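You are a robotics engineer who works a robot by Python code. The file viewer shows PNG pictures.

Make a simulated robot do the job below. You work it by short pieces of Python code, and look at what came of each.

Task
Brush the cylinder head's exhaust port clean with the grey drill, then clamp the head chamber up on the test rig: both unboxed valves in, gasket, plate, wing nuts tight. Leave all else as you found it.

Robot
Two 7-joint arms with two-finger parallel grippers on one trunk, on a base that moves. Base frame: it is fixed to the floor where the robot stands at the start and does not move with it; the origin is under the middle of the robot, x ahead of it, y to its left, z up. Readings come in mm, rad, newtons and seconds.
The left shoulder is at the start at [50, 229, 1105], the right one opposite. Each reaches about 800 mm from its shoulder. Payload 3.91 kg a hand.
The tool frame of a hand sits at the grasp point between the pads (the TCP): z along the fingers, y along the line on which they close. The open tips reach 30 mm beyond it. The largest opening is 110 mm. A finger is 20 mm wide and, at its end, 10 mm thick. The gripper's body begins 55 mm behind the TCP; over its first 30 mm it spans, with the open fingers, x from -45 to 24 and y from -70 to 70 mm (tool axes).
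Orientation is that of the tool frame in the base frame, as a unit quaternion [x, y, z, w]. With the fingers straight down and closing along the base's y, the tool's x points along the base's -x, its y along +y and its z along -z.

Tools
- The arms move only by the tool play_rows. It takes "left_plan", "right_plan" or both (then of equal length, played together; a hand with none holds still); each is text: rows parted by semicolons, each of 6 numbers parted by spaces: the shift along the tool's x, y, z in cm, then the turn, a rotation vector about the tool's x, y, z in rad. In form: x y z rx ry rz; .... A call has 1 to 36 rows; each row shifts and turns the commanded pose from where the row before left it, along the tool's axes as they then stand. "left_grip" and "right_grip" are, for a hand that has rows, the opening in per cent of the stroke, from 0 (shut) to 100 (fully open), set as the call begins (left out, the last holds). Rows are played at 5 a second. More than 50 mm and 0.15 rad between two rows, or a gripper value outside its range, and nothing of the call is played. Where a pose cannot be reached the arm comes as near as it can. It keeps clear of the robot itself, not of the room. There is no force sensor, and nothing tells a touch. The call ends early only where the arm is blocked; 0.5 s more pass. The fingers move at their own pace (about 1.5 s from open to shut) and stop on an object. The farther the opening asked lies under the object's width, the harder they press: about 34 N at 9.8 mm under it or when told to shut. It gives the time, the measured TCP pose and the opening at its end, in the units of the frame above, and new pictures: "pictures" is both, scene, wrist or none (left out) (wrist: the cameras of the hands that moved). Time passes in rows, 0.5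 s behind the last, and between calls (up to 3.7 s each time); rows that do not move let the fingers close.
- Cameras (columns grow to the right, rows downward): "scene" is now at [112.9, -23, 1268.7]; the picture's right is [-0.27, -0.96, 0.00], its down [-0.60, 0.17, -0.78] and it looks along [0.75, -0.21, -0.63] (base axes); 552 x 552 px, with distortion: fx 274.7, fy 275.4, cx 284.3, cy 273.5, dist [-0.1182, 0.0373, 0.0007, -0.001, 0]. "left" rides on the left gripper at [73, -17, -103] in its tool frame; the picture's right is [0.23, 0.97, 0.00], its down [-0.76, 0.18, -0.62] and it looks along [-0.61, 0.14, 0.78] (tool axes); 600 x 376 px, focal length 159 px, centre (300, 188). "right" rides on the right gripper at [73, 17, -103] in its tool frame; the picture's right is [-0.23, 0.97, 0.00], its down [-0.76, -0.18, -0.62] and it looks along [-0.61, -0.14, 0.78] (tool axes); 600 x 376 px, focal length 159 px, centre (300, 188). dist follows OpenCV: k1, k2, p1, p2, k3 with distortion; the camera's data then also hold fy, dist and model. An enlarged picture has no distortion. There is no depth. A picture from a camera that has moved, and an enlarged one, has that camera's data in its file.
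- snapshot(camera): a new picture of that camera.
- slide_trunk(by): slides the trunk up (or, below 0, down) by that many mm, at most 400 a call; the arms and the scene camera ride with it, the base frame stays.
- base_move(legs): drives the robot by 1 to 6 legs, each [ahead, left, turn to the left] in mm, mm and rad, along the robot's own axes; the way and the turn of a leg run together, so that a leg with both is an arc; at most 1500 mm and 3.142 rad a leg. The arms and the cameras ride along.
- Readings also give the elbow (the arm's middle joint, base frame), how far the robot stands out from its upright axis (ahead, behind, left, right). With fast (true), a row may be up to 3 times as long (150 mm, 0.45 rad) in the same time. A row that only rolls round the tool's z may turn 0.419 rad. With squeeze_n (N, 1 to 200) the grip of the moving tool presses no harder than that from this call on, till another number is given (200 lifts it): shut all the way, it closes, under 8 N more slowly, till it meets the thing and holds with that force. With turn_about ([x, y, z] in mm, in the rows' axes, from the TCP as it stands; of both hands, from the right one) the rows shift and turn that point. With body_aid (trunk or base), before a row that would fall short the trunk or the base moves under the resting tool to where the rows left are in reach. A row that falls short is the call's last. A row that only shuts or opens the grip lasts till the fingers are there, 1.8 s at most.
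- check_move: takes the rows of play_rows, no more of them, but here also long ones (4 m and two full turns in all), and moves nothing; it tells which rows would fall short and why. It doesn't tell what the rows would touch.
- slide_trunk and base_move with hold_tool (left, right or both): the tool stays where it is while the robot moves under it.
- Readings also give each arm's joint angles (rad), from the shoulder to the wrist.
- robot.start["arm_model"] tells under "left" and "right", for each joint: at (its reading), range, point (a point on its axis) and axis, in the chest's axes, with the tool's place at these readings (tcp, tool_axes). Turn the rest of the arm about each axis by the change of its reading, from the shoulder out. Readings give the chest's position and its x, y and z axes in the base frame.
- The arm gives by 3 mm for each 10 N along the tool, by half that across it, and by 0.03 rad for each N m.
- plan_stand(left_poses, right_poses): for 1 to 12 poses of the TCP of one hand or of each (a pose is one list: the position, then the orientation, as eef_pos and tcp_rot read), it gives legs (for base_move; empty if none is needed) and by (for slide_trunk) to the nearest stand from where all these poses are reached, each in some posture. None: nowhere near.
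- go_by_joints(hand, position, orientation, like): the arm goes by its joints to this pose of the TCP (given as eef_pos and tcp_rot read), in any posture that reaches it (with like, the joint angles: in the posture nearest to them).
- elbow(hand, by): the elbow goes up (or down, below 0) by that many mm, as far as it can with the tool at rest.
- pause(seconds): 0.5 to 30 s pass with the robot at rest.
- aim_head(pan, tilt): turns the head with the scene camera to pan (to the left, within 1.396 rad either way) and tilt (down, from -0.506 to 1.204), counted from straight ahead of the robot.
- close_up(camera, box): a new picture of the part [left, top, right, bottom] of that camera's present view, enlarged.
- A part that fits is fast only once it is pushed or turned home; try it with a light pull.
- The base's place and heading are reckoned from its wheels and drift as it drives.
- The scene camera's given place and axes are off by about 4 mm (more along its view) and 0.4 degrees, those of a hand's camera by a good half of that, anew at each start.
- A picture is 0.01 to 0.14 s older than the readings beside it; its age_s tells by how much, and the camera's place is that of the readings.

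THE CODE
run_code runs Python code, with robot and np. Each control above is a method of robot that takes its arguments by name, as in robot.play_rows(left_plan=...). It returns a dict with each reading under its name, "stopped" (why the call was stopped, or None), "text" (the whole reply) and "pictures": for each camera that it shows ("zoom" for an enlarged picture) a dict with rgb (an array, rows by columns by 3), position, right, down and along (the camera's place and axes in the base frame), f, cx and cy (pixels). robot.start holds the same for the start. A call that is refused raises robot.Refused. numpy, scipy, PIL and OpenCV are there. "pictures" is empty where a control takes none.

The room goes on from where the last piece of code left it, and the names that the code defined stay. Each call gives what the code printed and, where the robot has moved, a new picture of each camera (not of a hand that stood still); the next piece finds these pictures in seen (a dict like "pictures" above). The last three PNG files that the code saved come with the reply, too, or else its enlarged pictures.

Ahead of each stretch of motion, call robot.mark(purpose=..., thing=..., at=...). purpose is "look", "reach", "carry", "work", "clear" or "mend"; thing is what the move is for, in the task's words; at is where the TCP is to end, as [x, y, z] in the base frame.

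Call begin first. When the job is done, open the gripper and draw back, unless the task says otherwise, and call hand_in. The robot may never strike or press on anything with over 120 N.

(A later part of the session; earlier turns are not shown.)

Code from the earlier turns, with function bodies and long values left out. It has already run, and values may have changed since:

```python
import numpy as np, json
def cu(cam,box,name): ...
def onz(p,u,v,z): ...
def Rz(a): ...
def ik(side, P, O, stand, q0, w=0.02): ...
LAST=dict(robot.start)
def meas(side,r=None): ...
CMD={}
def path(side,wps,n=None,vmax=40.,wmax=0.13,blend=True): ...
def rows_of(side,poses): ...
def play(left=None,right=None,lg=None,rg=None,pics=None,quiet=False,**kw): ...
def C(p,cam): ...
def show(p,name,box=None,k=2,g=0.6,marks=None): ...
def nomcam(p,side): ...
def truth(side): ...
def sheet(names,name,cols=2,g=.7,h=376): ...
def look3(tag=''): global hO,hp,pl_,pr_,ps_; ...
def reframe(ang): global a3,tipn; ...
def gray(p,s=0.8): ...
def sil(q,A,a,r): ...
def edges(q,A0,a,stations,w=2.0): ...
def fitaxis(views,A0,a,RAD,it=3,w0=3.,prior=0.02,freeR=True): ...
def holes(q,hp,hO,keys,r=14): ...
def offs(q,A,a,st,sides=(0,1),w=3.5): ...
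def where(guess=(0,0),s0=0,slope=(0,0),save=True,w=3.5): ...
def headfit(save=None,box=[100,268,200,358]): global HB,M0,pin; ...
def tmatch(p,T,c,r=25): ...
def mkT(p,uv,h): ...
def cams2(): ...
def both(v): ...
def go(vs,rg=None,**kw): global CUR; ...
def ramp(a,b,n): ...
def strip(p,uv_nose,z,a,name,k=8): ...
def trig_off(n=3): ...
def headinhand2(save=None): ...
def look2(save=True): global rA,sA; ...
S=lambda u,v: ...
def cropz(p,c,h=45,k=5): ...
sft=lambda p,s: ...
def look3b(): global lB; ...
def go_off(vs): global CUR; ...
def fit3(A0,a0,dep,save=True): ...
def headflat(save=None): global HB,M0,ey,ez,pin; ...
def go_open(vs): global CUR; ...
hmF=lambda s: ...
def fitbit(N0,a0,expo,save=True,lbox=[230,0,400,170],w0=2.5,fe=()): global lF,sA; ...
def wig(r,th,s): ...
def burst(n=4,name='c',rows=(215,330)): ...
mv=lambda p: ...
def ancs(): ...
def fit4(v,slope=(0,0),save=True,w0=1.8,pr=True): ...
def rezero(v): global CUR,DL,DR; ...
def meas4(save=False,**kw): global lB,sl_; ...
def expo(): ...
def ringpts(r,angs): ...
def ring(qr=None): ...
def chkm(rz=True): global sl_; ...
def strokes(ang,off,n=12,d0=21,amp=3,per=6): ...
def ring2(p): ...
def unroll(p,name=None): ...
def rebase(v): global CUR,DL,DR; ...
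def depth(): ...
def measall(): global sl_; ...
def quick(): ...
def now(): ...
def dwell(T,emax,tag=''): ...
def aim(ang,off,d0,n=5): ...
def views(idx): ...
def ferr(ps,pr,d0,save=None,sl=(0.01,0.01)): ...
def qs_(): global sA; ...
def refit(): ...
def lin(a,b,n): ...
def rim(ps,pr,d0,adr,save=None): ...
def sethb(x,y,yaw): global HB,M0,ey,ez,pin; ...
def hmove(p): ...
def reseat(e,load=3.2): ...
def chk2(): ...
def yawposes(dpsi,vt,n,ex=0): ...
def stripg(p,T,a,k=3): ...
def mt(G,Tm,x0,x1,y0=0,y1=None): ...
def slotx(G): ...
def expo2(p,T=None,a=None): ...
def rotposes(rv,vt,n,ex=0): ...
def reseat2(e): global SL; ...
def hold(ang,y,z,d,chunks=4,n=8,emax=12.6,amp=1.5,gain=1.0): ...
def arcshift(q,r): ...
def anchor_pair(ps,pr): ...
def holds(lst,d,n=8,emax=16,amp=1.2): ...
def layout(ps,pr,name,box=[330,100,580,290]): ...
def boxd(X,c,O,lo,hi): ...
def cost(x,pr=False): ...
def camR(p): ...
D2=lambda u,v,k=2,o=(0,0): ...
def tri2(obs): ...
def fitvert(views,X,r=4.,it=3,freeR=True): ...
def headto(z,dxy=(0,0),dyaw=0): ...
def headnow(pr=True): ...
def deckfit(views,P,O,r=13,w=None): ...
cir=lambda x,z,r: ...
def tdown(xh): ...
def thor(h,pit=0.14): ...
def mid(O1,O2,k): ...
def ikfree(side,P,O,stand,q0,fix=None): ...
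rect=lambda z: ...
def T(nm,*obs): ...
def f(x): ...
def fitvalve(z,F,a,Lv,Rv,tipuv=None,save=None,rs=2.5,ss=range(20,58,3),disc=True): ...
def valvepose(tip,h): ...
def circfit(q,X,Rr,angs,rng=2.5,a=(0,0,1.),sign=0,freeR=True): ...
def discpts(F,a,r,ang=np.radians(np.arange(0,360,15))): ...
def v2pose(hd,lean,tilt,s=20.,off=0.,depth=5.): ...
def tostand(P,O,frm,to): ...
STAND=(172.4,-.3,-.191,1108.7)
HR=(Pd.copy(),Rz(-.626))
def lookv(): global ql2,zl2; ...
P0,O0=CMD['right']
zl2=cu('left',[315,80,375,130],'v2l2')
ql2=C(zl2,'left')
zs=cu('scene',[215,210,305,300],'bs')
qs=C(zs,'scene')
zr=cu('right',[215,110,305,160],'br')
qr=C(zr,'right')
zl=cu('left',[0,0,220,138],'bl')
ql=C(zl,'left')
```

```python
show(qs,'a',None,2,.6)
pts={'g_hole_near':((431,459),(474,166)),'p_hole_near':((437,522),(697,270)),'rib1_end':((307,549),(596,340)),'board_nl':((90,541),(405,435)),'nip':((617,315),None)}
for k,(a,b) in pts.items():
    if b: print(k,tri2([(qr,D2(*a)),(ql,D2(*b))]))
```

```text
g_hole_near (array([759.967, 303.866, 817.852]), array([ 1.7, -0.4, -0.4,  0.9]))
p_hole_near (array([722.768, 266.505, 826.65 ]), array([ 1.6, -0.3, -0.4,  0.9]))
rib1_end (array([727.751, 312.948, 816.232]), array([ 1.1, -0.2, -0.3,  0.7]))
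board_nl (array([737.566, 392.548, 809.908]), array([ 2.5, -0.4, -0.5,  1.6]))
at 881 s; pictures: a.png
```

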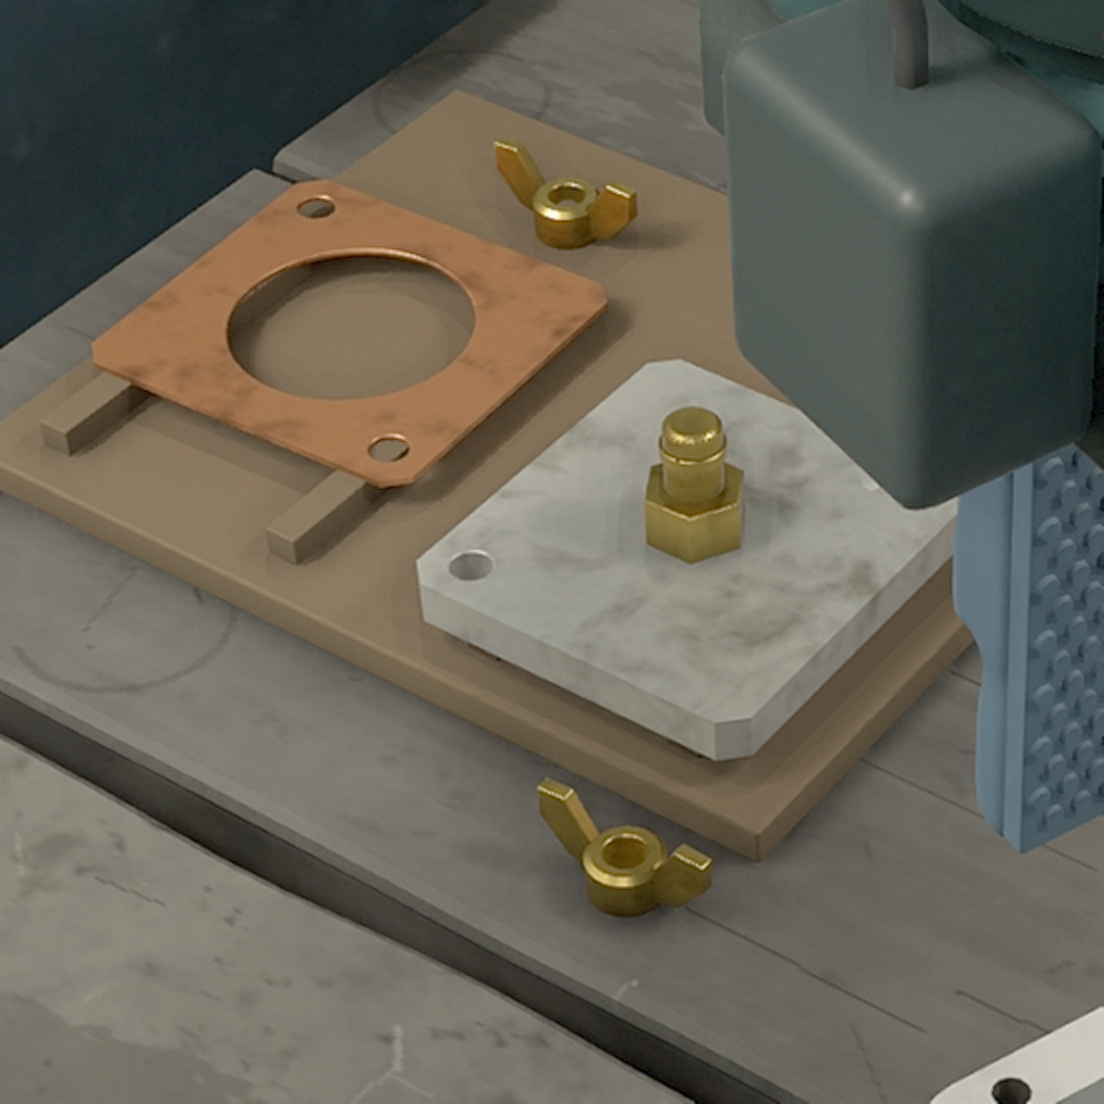

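```python
def t3(n,s=None,r=None,l=None):
    ob=[(q,D2(*u)) for q,u in ((qs,s),(qr,r),(ql,l)) if u is not None];X,e=tri2(ob);print(n,X.round(1),e);return X
gh1=t3('g near',(389,448),(431,459),(474,166));gh2=t3('g far',(316,207),(450,297))
ph1=t3('p near',(471,565),(437,522),(697,270))
t3('rib top',(281,540),(307,549),(596,340));t3('board',(757,838),None,(1066,287))
t3('nip top',(692,425),(617,315));t3('nutA top',(566,195),(668,243));t3('nutB top',(624,851),None,(1041,387))
for z in (817.3,):
    G=[onz(qs,*D2(*u),z) for u in ((389,448),(316,207),(94,360),(376,483),(412,482),(607,304),(604,287),(331,181),(296,182),(94,343))]
    print(np.round(G,1))
print(onz(qr,*D2(906,382),826.6),onz(qr,*D2(437,522),826.6))
print(np.round([onz(qs,*D2(*u),826.6) for u in ((471,565),(417,560),(423,586),(713,722),(750,719),(682,360),(645,362))],1))
```

```text
g near [760.3 304.8 817.2] [ 0.9  0.3  1.6  0.1 -0.8  1.2]
g far [833.2 359.9 817.8] [-0.1  0.1  0.1 -0.1]
p near [723.  267.4 826. ] [ 1.   0.3  1.4  0.1 -0.9  1.2]
rib top [728.1 314.1 815.3] [ 0.8 -0.2  1.   0.4 -0.6  1. ]
board [690.  193.5 805.5] [ 0.9  0.6 -0.7  0.4]
nip top [748.9 230.4 852.9] [ 0. -0. -0.  0.]
nutA top [854.6 306.9 819.4] [-0.6  0.6  0.4 -0.6]
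nutB top [675.5 215.  808.2] [ 0.8  0.6 -0.6  0.3]
[[760.3 305.7 817.3]
 [834.  360.3 817.3]
 [765.3 379.5 817.3]
 [748.8 303.1 817.3]
 [751.8 296.2 817.3]
 [823.1 282.6 817.3]
 [828.7 285.7 817.3]
 [844.6 361.8 817.3]
 [841.4 369.2 817.3]
 [770.7 382.5 817.3]]
[773.12  192.118 826.6  ] [722.22 268.07 826.6 ]
[[722.5 268.2 826.6]
 [720.1 278.9 826.6]
 [713.4 274.4 826.6]
 [697.2 205.8 826.6]
 [700.4 199.6 826.6]
 [799.  254.2 826.6]
 [795.6 261.3 826.6]]
at 881 s; pictures: none, as the robot has not moved
```

```python
ps=robot.snapshot(camera='scene')['pictures']['scene']
z1=cu('scene',[60,80,320,340],'x');q1=C(z1,'scene');show(q1,'a',None,2,.55)
z2=cu('right',[130,10,330,170],'x');q2=C(z2,'right');show(q2,'b',None,2,.55)
z3=cu('left',[255,50,405,200],'x');q3=C(z3,'left')
HP=lambda x,y,z=0:HR[0]+HR[1]@np.array([x,y,z],float)
show(q3,'c',None,2,.6,[np.array([HP(x,y) for x in (-44,44) for y in range(-41,42,10)]),np.array([HP(x,y) for y in (-41,41) for x in range(-44,45,11)])])
```

```text
at 881 s; pictures: b.png, x.png, c.png
```

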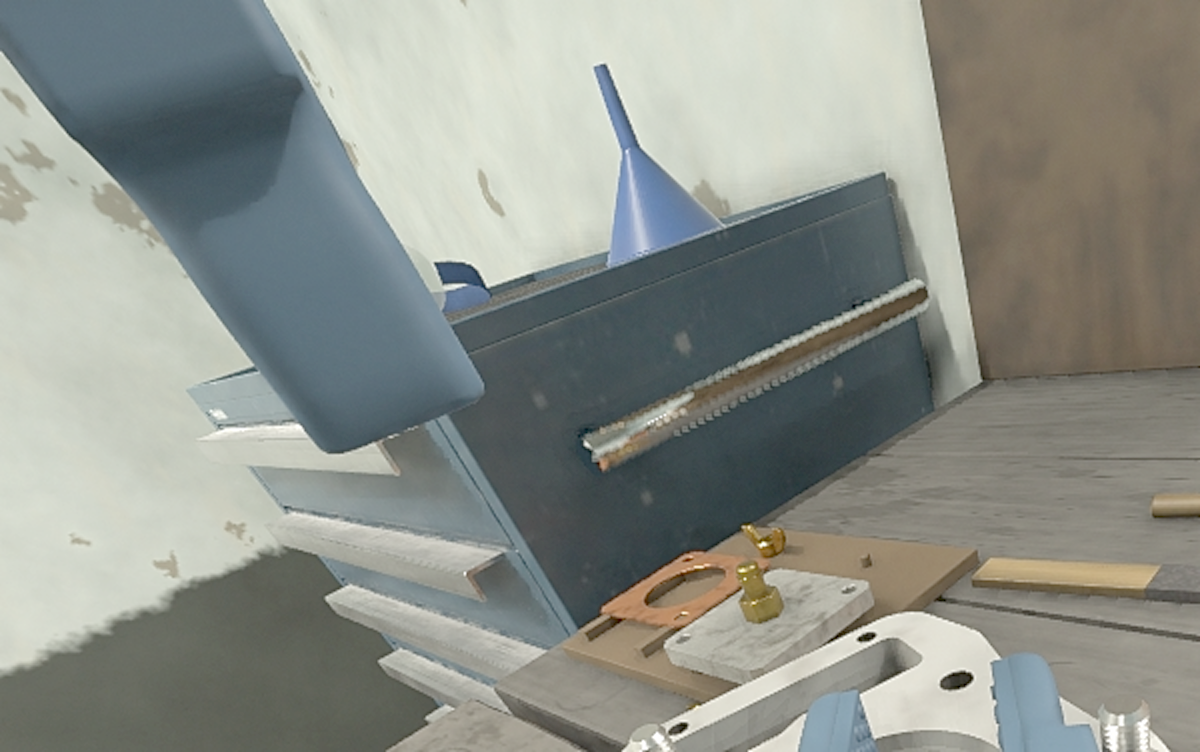

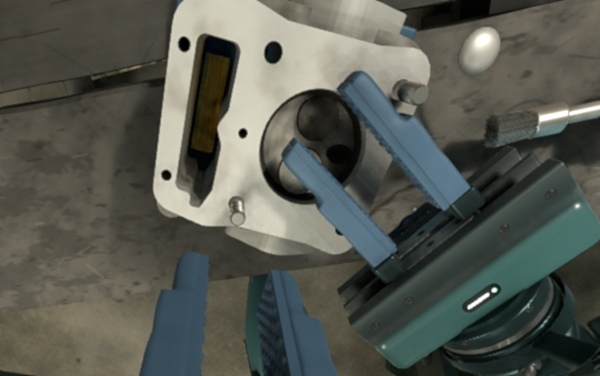

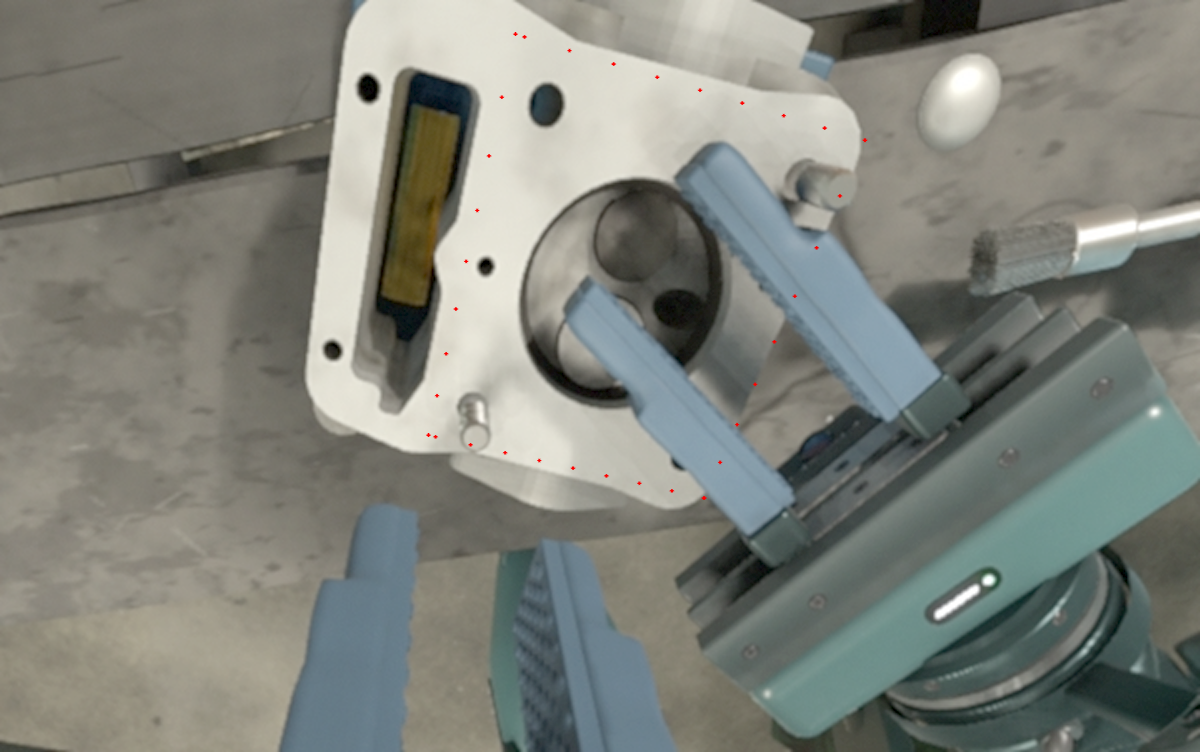

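View a.png

```text
The path a.png is not an absolute path, it should start with `/`. Maybe you meant /a.png?
```

```python
show(q1,'a',None,2,.55)
```

```text
at 881 s; pictures: a.png
```

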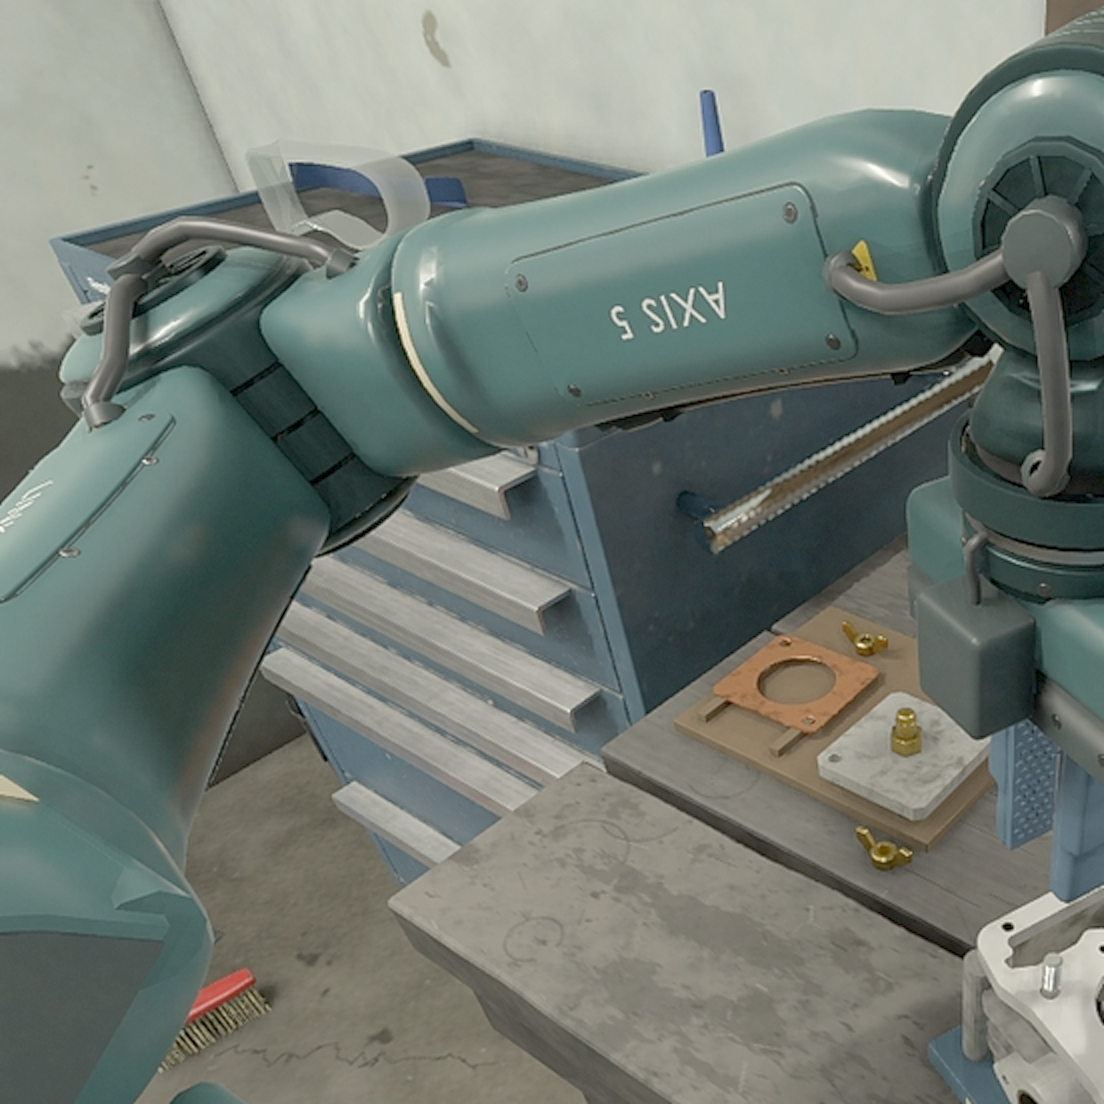

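```python
print('bar end',tri2([(q1,D2(708,535)),(q2,D2(594,453))]),'drawer',tri2([(q1,D2(541,632)),(q2,D2(484,597))]))
GC=np.array([797,332.7,816.5]);HG=-.2
Pg=GC+[0,0,23.5];Og=tdown(HG)
PL,OL=CMD['left'];P0,O0=CMD['right']
pl=path('left',[(PL+[110,125,-15],mid(OL,Og,.5)),(Pg+[-8,-8,75],Og),(Pg+[0,0,45],Og)],vmax=40);print(len(pl))
PK,OK=np.array([536,-95,942.]),thor(1.25,.1)
pr=path('right',[(P0+[-10,-3,24],O0),(P0+[-22,-40,40],mid(O0,OK,.3)),(PK,OK)],n=len(pl))
print(robot.check_move(right_plan=rows_of('right',pr),left_plan=rows_of('left',pl))['text'])
q=LAST['right_joint angles']
for P,O in pr[::2]+[pr[-1]]:
    q,e1,e2,el=ik('right',P,O,STAND,q);print(P.round(),q.round(2),e1,el.round())
```

```text
bar end (array([849.922, 419.173, 884.998]), array([ 1. , -1.1, -0.7,  1. ])) drawer (array([791.728, 539.71 , 812.892]), array([ 0.7, -1.3, -0.5,  1.2]))
12
every row is in reach
[545.  15. 915.] [ 1.18  0.29 -1.96  2.2  -0.55 -1.37 -1.43] 0.0 [ 437. -357.  988.]
[533.  -1. 937.] [ 1.26  0.4  -1.97  2.31 -0.52 -1.27 -1.42] 0.0 [ 430. -388. 1013.]
[526. -28. 947.] [ 1.37  0.6  -2.01  2.38 -0.6  -0.96 -1.34] 0.0 [ 401. -441. 1046.]
[529. -50. 945.] [ 1.39  0.78 -1.99  2.33 -0.77 -0.59 -1.18] 0.0 [ 363. -479. 1059.]
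[533. -73. 944.] [ 1.06  0.94 -1.57  2.24 -0.95 -0.08 -1.11] 0.0 [ 304. -501. 1011.]
[536. -92. 942.] [ 0.83  0.95 -1.25  2.13 -0.74  0.3  -1.36] 0.0 [ 278. -499.  981.]
[536. -95. 942.] [ 0.81  0.95 -1.22  2.11 -0.72  0.35 -1.38] 0.0 [ 277. -499.  979.]
at 881 s; pictures: scene
```

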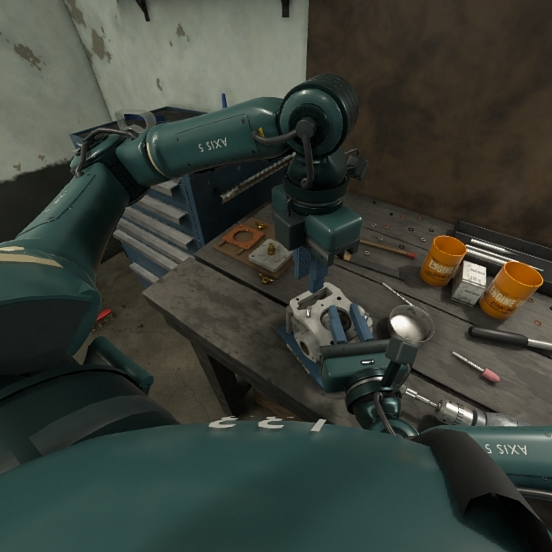

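```python
PK,OK=np.array([510,-85,942.]),thor(1.05,.1)
pr=path('right',[(P0+[-10,-3,24],O0),(P0+[-22,-40,38],mid(O0,OK,.3)),(PK,OK)],n=len(pl))
t=robot.check_move(right_plan=rows_of('right',pr),left_plan=rows_of('left',pl))['text'];print(t)
if 'every' in t:
    robot.mark(purpose='reach',thing='gasket',at=[float(x) for x in Pg])
    r=play(left=pl,right=pr,lg=91);print(LAST['right_elbow'])
    zl=cu('left',[215,95,405,215],'x');ql=C(zl,'left');show(ql,'a',None,2,.6,[np.array([[760.3,305.3,817.3],[833.6,360.1,817.3]])])
    zr=cu('right',[235,110,335,173],'x');qr=C(zr,'right');show(qr,'b',None,2,.6)
```

```text
every row is in reach
left pos [797.7 331.9 883. ] dP [ 0.7 -0.8 -2. ] dR [ 0.     0.004 -0.   ] w 99.6 q [ 1.44  0.92 -1.45  1.05 -1.65  1.55  0.12]
right pos [510.9 -84.8 941.5] dP [ 0.9  0.2 -0.5] dR [-0.    -0.004 -0.002] w 24.5 q [ 1.27  1.   -1.85  2.33 -1.2  -0.24 -0.84]
[300.8, -512.6, 1051.6]
at 884 s; pictures: scene, right, left, a.png, x.png, b.png
```

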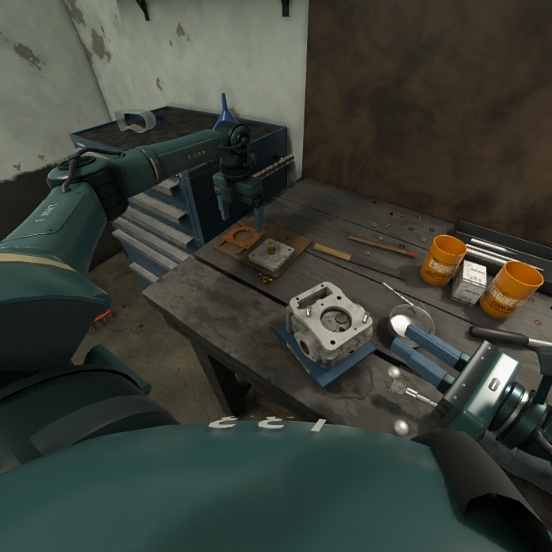

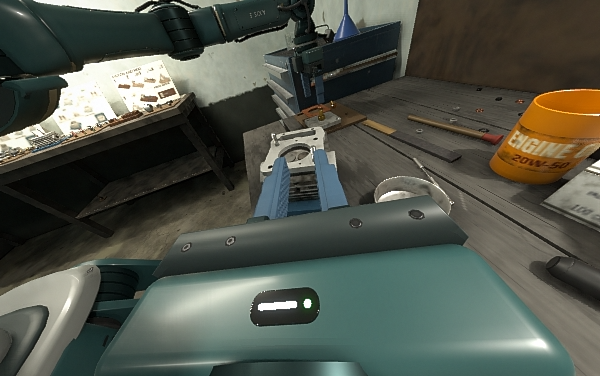

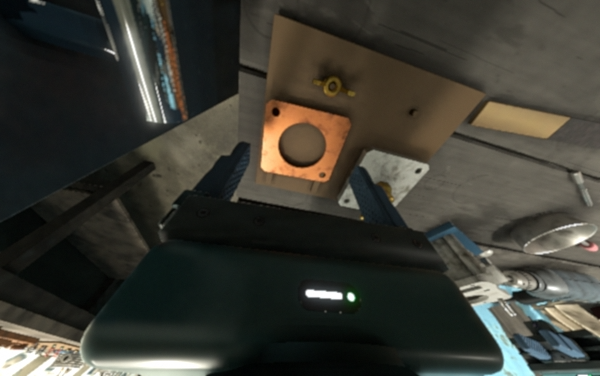

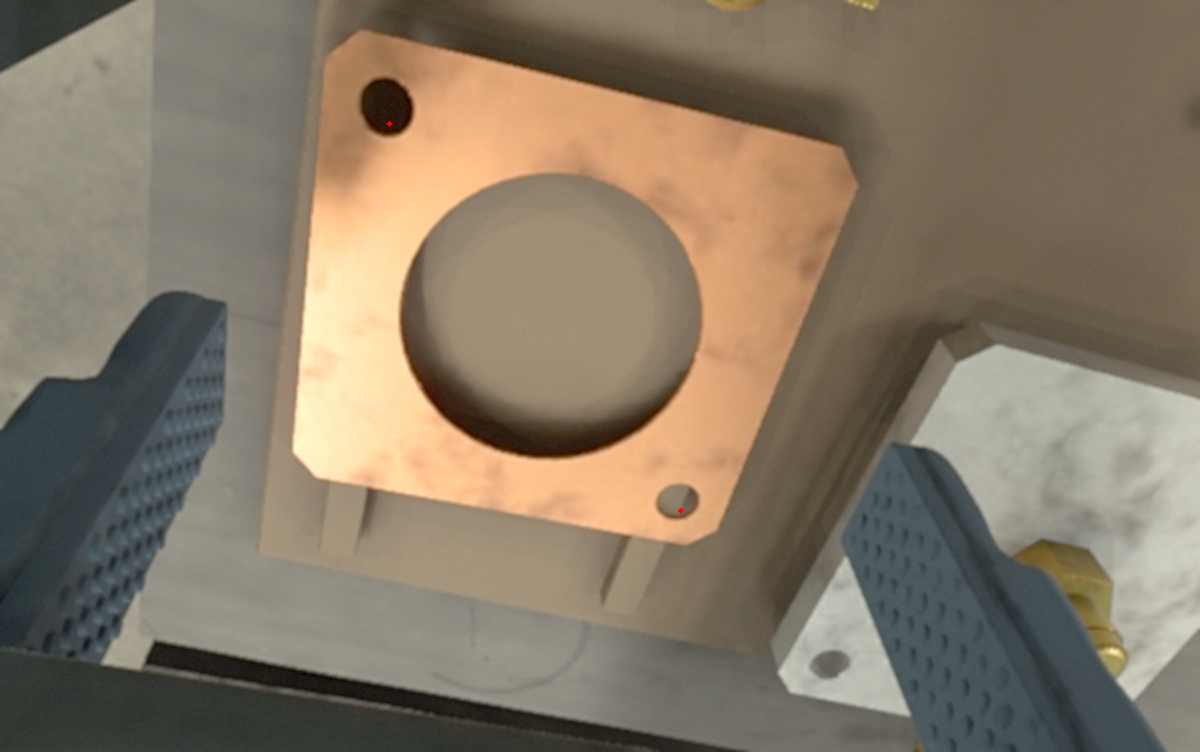

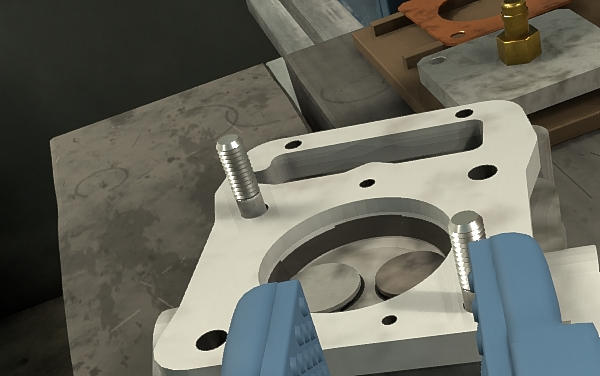

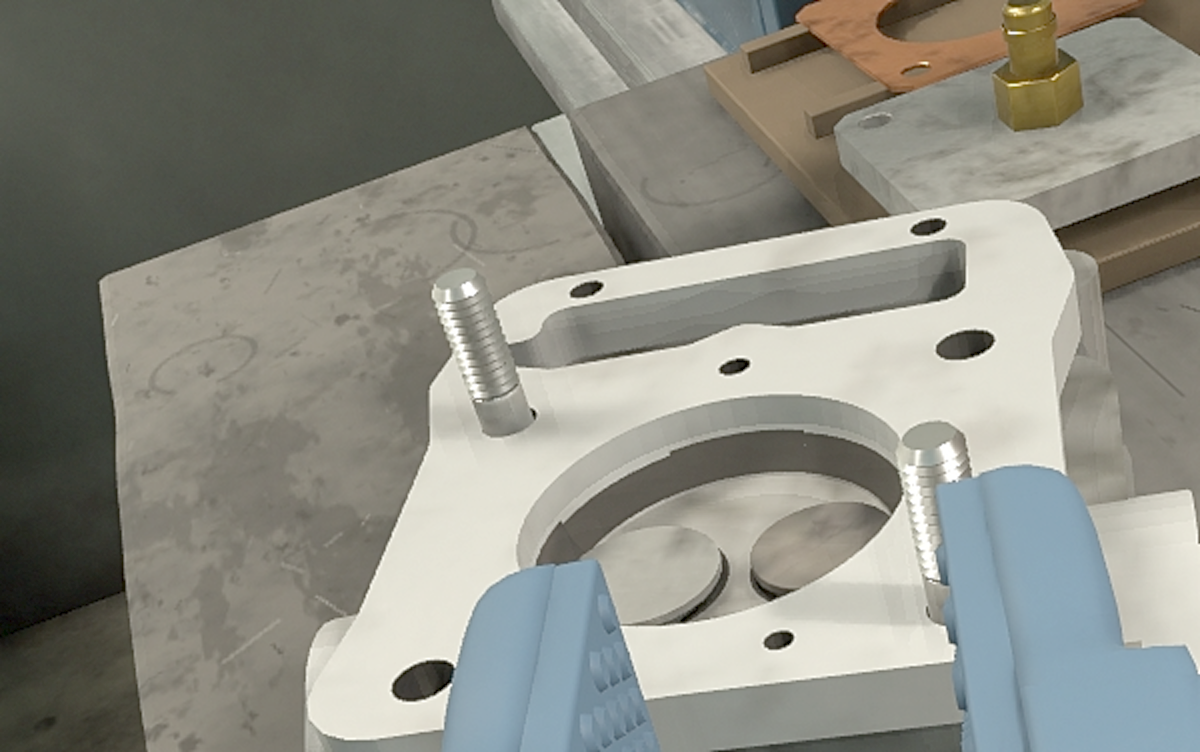

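```python
a_=t3 if 0 else None
print(tri2([(ql,D2(386.5,106.5)),(qs,D2(316,207))]),tri2([(ql,D2(678,500)),(qs,D2(389,448))]))
for z in (816,817.3):
    h1=circfit(ql,onz(ql,*D2(386.5,106.5),z),4.7,np.arange(0,360,20),.8);h2=circfit(ql,onz(ql,*D2(678,500),z),4.7,np.arange(0,360,20),.8);c=circfit(ql,(h1[0]+h2[0])/2,26,np.arange(0,360,10),2.5)
    print(z,h1[:3],h2[:3],c[:3],np.linalg.norm(h1[0]-h2[0]),np.arctan2(*(h1[0]-h2[0])[1::-1]))
    E=np.array([onz(ql,*D2(*u),z) for u in ((325,55),(293,452),(858,186),(720,529),(362,30),(843,147),(316,477),(692,545))]);Gc=(h1[0]+h2[0])/2
    print(((E-Gc)@Rz(-.2))[:,:2].round(1).tolist())
Pt,Ot=truth('left');print(Pt,meas('left')[0])
zs2=cu('scene',[285,285,365,365],'x');qs2=C(zs2,'scene');show(qs2,'a',None,2,.6,[np.array([HP(-34,31,22),HP(34,-31,22)])])
```

```text
(array([835.626, 360.829, 816.037]), array([-0.4,  0.2,  0.4,  0.1])) (array([761.778, 306.159, 816.026]), array([-0.3,  0.1,  0.4,  0. ]))
816 (array([835.651, 360.571, 816.   ]), np.float64(4.237132895040738), np.float64(0.046021138454846115)) (array([761.642, 306.032, 816.   ]), np.float64(4.420728754625388), np.float64(0.03791341987594039)) (array([798.841, 333.287, 816.   ]), np.float64(27.465856415784547), np.float64(0.0691203842972947)) 91.93304100254612 0.6350823303417988
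[[36.2, 44.2], [-36.5, 43.9], [36.2, -44.2], [-35.6, -45.1], [40.9, 39.1], [41.4, -39.2], [-41.4, 39.0], [-40.9, -40.7]]
817.3 (array([835.958, 360.401, 817.3  ]), np.float64(4.211800436119285), np.float64(0.04515407147621233)) (array([762.509, 306.266, 817.3  ]), np.float64(4.396161379828384), np.float64(0.03780231322669337)) (array([799.433, 333.315, 817.3  ]), np.float64(27.259639235604645), np.float64(0.07003480693949196)) 91.24278286604833 0.6351560537881635
[[35.9, 43.9], [-36.3, 43.6], [35.9, -43.9], [-35.3, -44.7], [40.6, 38.8], [41.0, -38.9], [-41.1, 38.7], [-40.5, -40.3]]
[798.694 332.347 882.83 ] [797.7 331.9 883. ]
at 884 s; pictures: x.png, a.png
```

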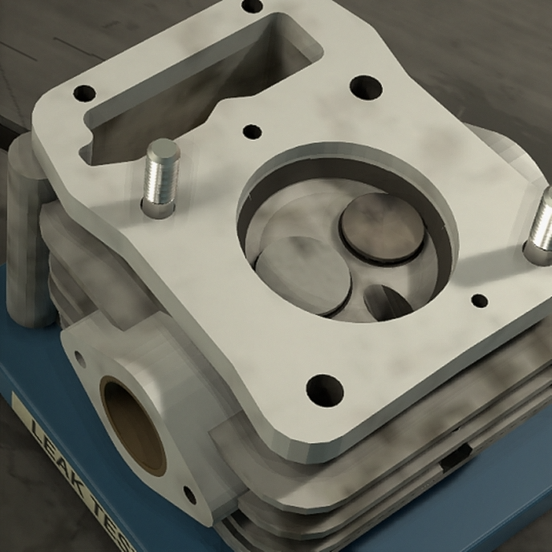

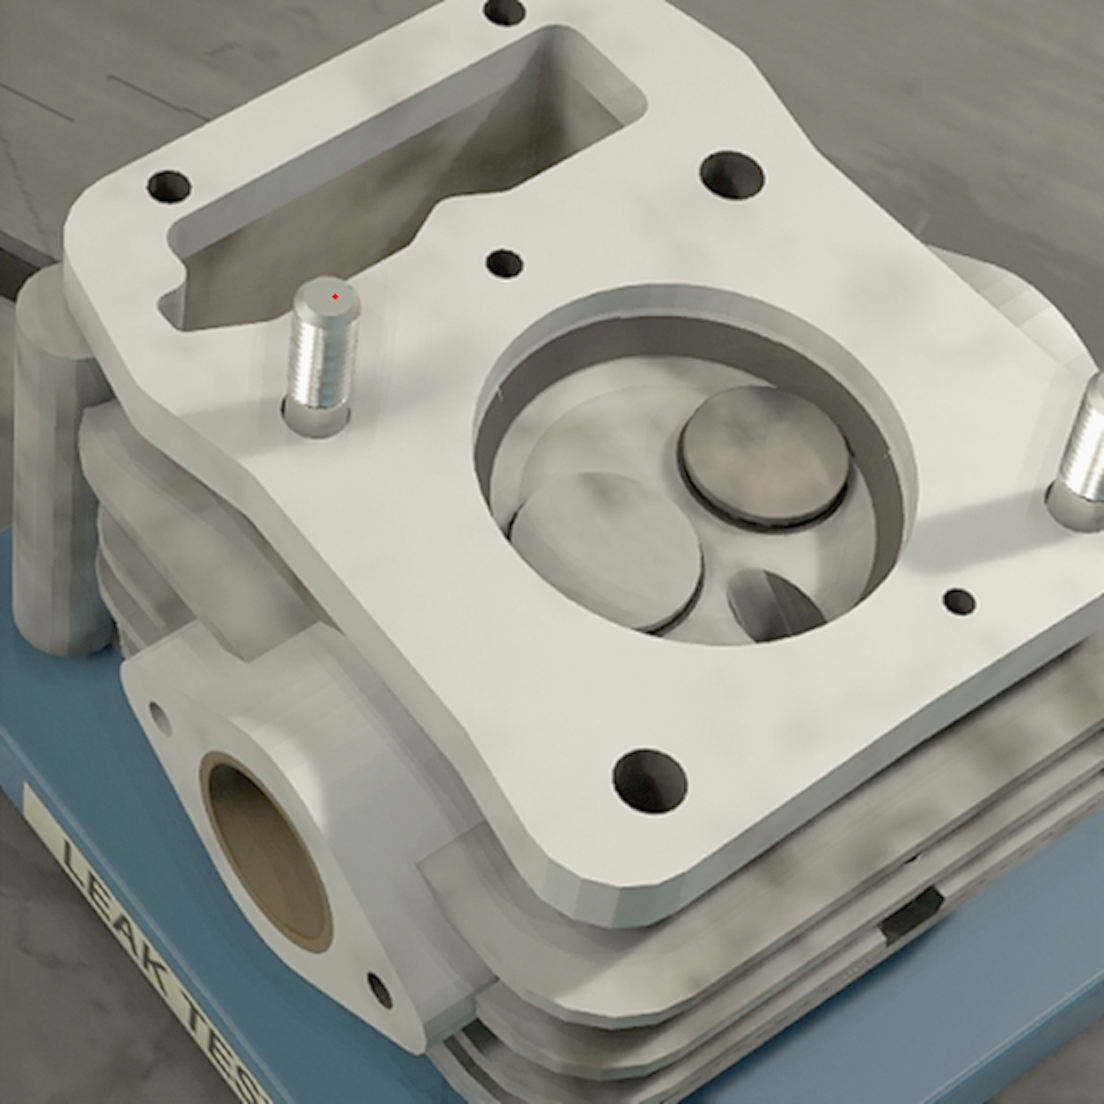

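```python
PL,OL=CMD['left'];Og=tdown(-.1965)
r=play(left=path('left',[(PL+[0.2,.9,-44],Og)],n=6),right=[CMD['right']],rg=0)
Pt,Ot=truth('left');print(Pt)
zl=cu('left',[205,85,415,225],'x');ql=C(zl,'left');show(ql,'a',None,2,.6)
def holes_tool(z,hs,zt,rad=4.4,rng=2.0,save=None,fixr=False):
    q=C(nomcam(z,'left'),'left');out=[];mk=[]
    for h in hs:
        X,Rr,e,pts=circfit(q,[h[0],h[1],zt],rad,np.arange(0,360,15),rng);out.append(X);mk.append(pts);print(X.round(2),'r %.2f res %.2f'%(Rr,e))
    print('spacing %.2f'%np.linalg.norm(out[0]-out[1]),'centre',((out[0]+out[1])/2).round(2),'dir %.4f'%np.arctan2(*(out[0]-out[1])[1::-1]))
    if save: show(q,save,None,2,.6,mk)
    return out
hs=holes_tool(zl,[(31,-34),(-31,34)],23.5,save='a')
zs=cu('scene',[215,205,285,275],'x');show(zs,'b',None,2,.6)
```

```text
left pos [797.7 335.5 839.7] dP [ 0.5  1.9 -1.3] dR [ 0.     0.004 -0.004] w 99.6 q [ 1.36  0.91 -1.46  1.02 -1.65  1.46  0.1 ]
right pos [510.8 -84.7 941.6] dP [ 0.8  0.3 -0.4] dR [-0.002 -0.003 -0.003] w 0.0 q [ 1.27  1.   -1.85  2.33 -1.2  -0.24 -0.84]
[797.615 334.519 839.465]
[ 31.08 -32.05  23.5 ] r 4.26 res 0.06
[-30.66  36.25  23.5 ] r 4.36 res 0.04
spacing 92.07 centre [ 0.21  2.1  23.5 ] dir -0.8358
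at 886 s; pictures: scene, right, left, a.png, x.png, b.png
```

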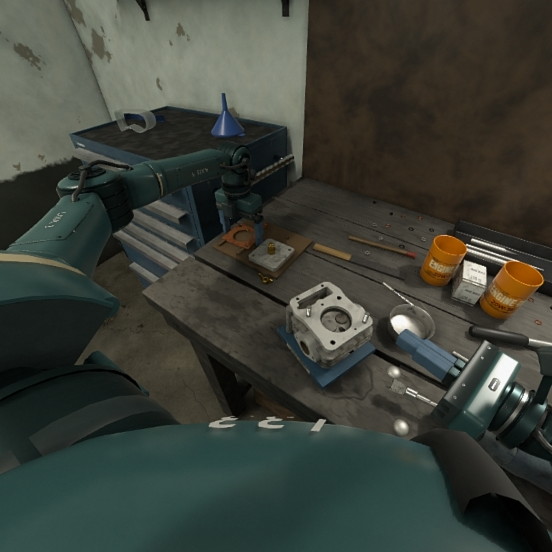

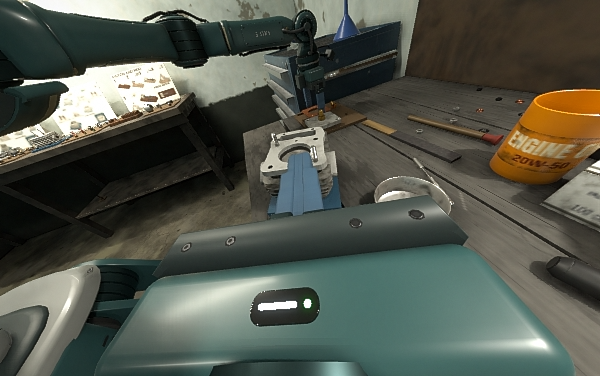

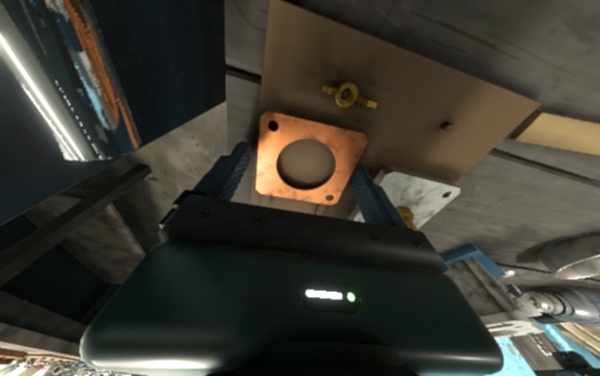

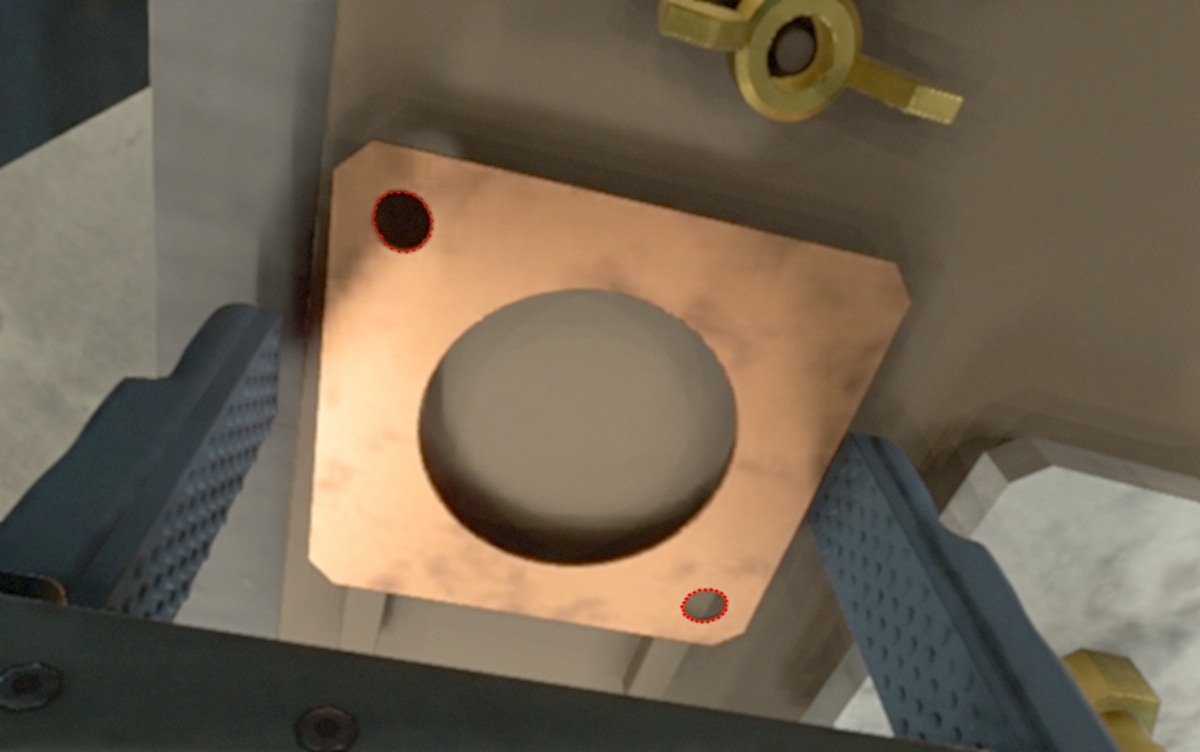

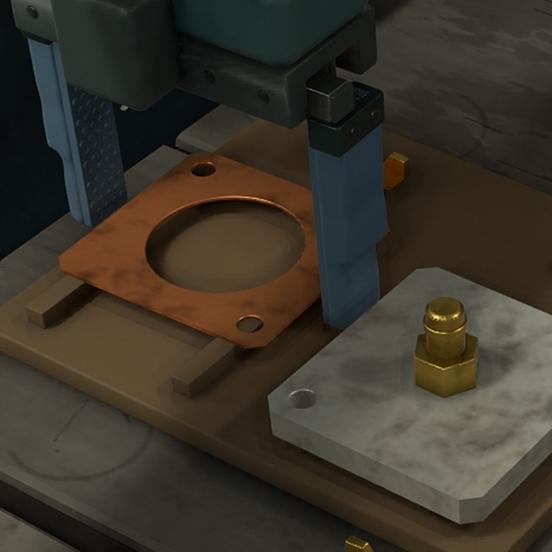

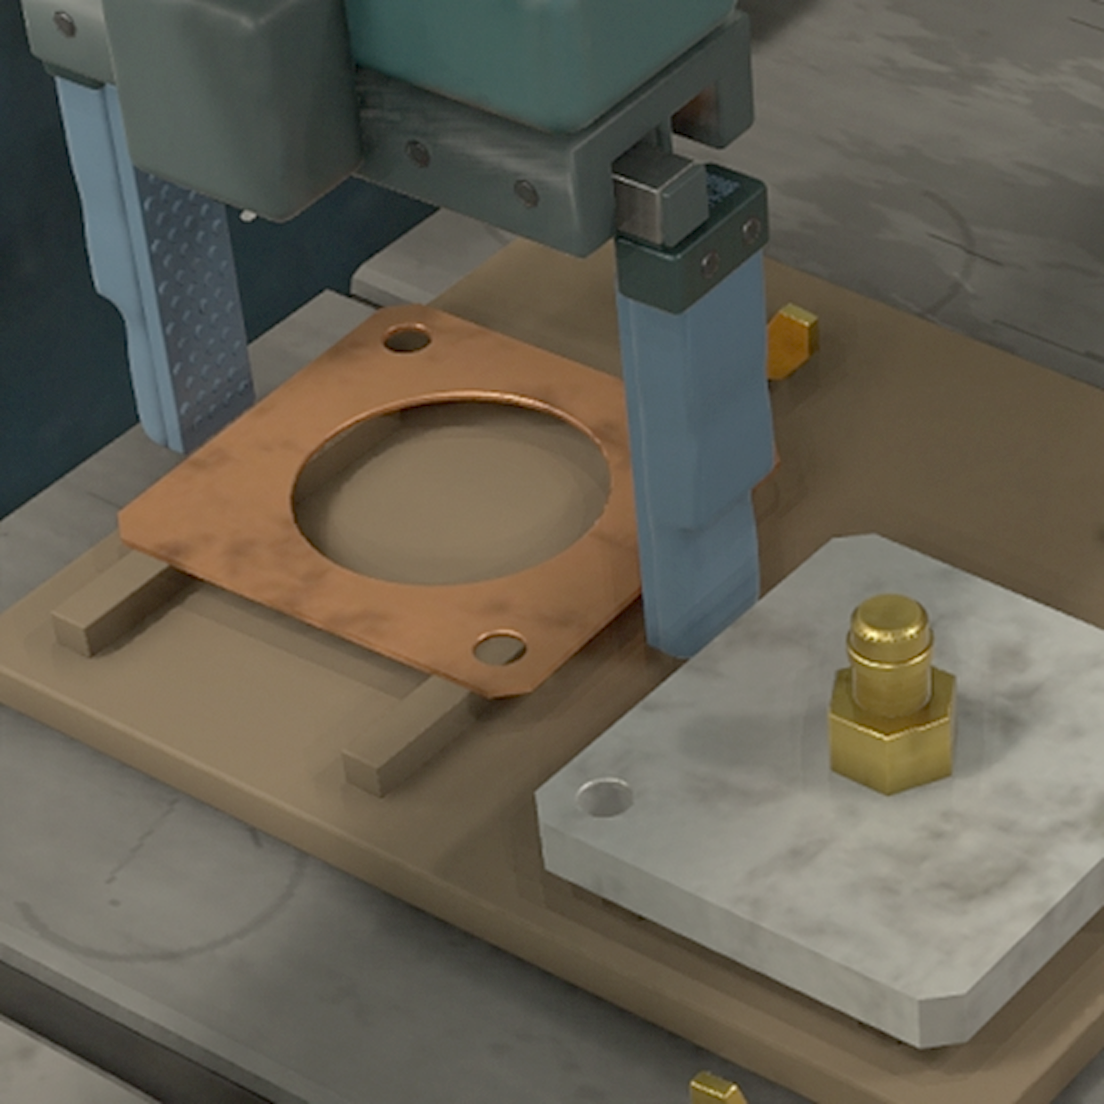

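```python
nA_l=cu('left',[305,68,390,122],'nA');nA_pose=truth('left')
PL,OL=CMD['left']
r=play(left=[(PL,OL)]*3,lg=0,squeeze_n=20)
zl=cu('left',[205,85,415,225],'x')
hs=holes_tool(zl,[(31,-34),(-31,34)],23.5,save='a')
```

```text
left pos [797.7 335.4 839.8] dP [ 0.5  1.8 -1.2] dR [-0.002  0.002 -0.004] w 87.7 q [ 1.36  0.91 -1.46  1.02 -1.65  1.46  0.1 ]
[ 31.54 -33.79  23.5 ] r 4.17 res 0.06
[-30.58  34.13  23.5 ] r 4.39 res 0.04
spacing 92.04 centre [ 0.48  0.17 23.5 ] dir -0.8299
at 887 s; pictures: scene, left, nA.png, x.png, a.png
```

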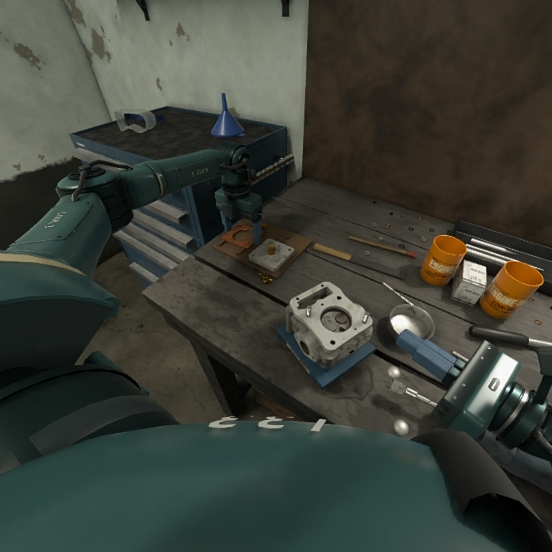

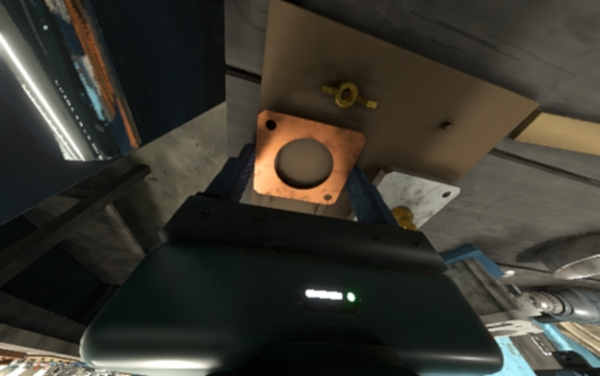

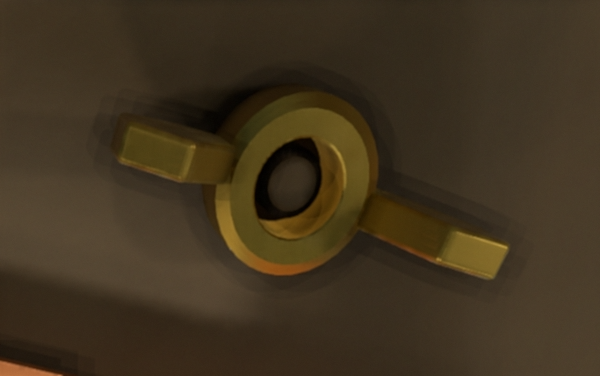

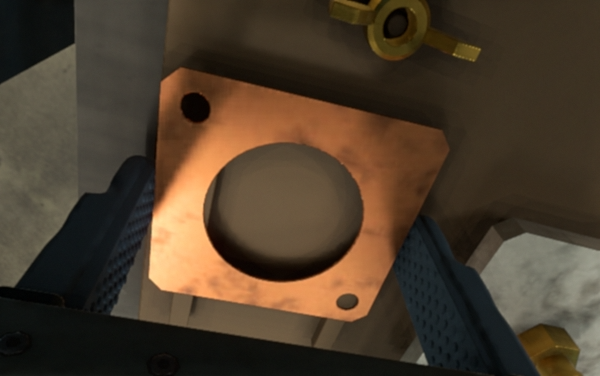

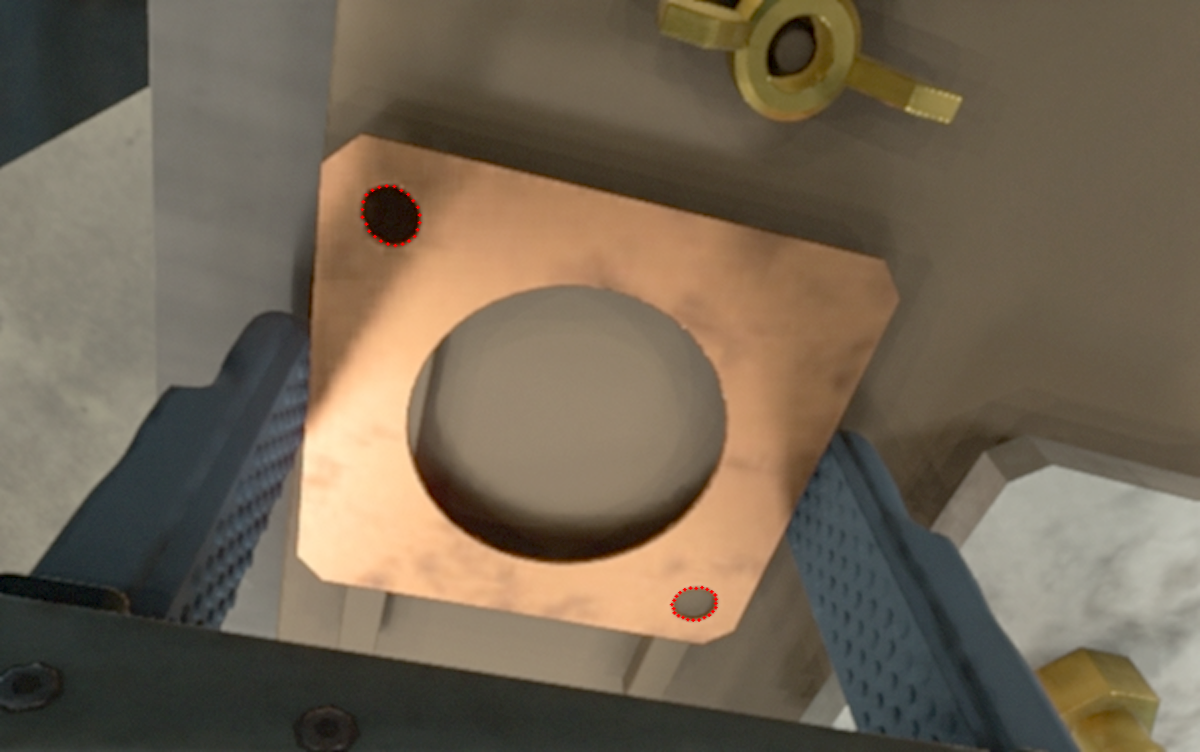

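```python
Ot_=tdown(-.626-np.pi/2);Pt_=HP(0,0,22+5+1.5+23.5)-Ot_@np.array([.48,.17,0]);print(Pt_)
PL,OL=CMD['left']
pl=path('left',[(PL+[0,0,22],OL),(PL+[-18,-22,75],mid(OL,Ot_,.08)),(np.array([640,130,965.]),mid(OL,Ot_,.7)),(Pt_+[4,5,14],Ot_),(Pt_,Ot_)],vmax=38,wmax=.135);print(len(pl))
t=robot.check_move(left_plan=rows_of('left',pl))['text'];print(t)
if 'every' in t:
    robot.mark(purpose='carry',thing='gasket',at=[float(x) for x in Pt_-[0,0,22]])
    r=play(left=pl)
    zl=cu('left',[205,85,415,225],'x');ql=C(zl,'left')
    hs=holes_tool(zl,[(31.5,-33.8),(-30.6,34.1)],23.5,rng=.8,save='a')
    zr=cu('right',[250,110,335,163],'x');qr=C(zr,'right');show(qr,'b',None,2,.6)
    zs=cu('scene',[290,275,375,360],'x');qs=C(zs,'scene');show(qs,'c',None,2,.6)
```

```text
[558.417  34.538 945.634]
19
every row is in reach
left pos [557.6  34.7 944.7] dP [-0.8  0.2 -0.9] dR [-0.001  0.006 -0.002] w 87.6 q [ 1.49  0.65 -1.41  2.07 -1.57  1.7  -0.59]
[ 31.7  -33.88  23.5 ] r 4.19 res 0.06
[-30.56  34.24  23.5 ] r 4.51 res 0.15
spacing 92.29 centre [ 0.57  0.18 23.5 ] dir -0.8303
at 891 s; pictures: scene, left, b.png, x.png, c.png
```

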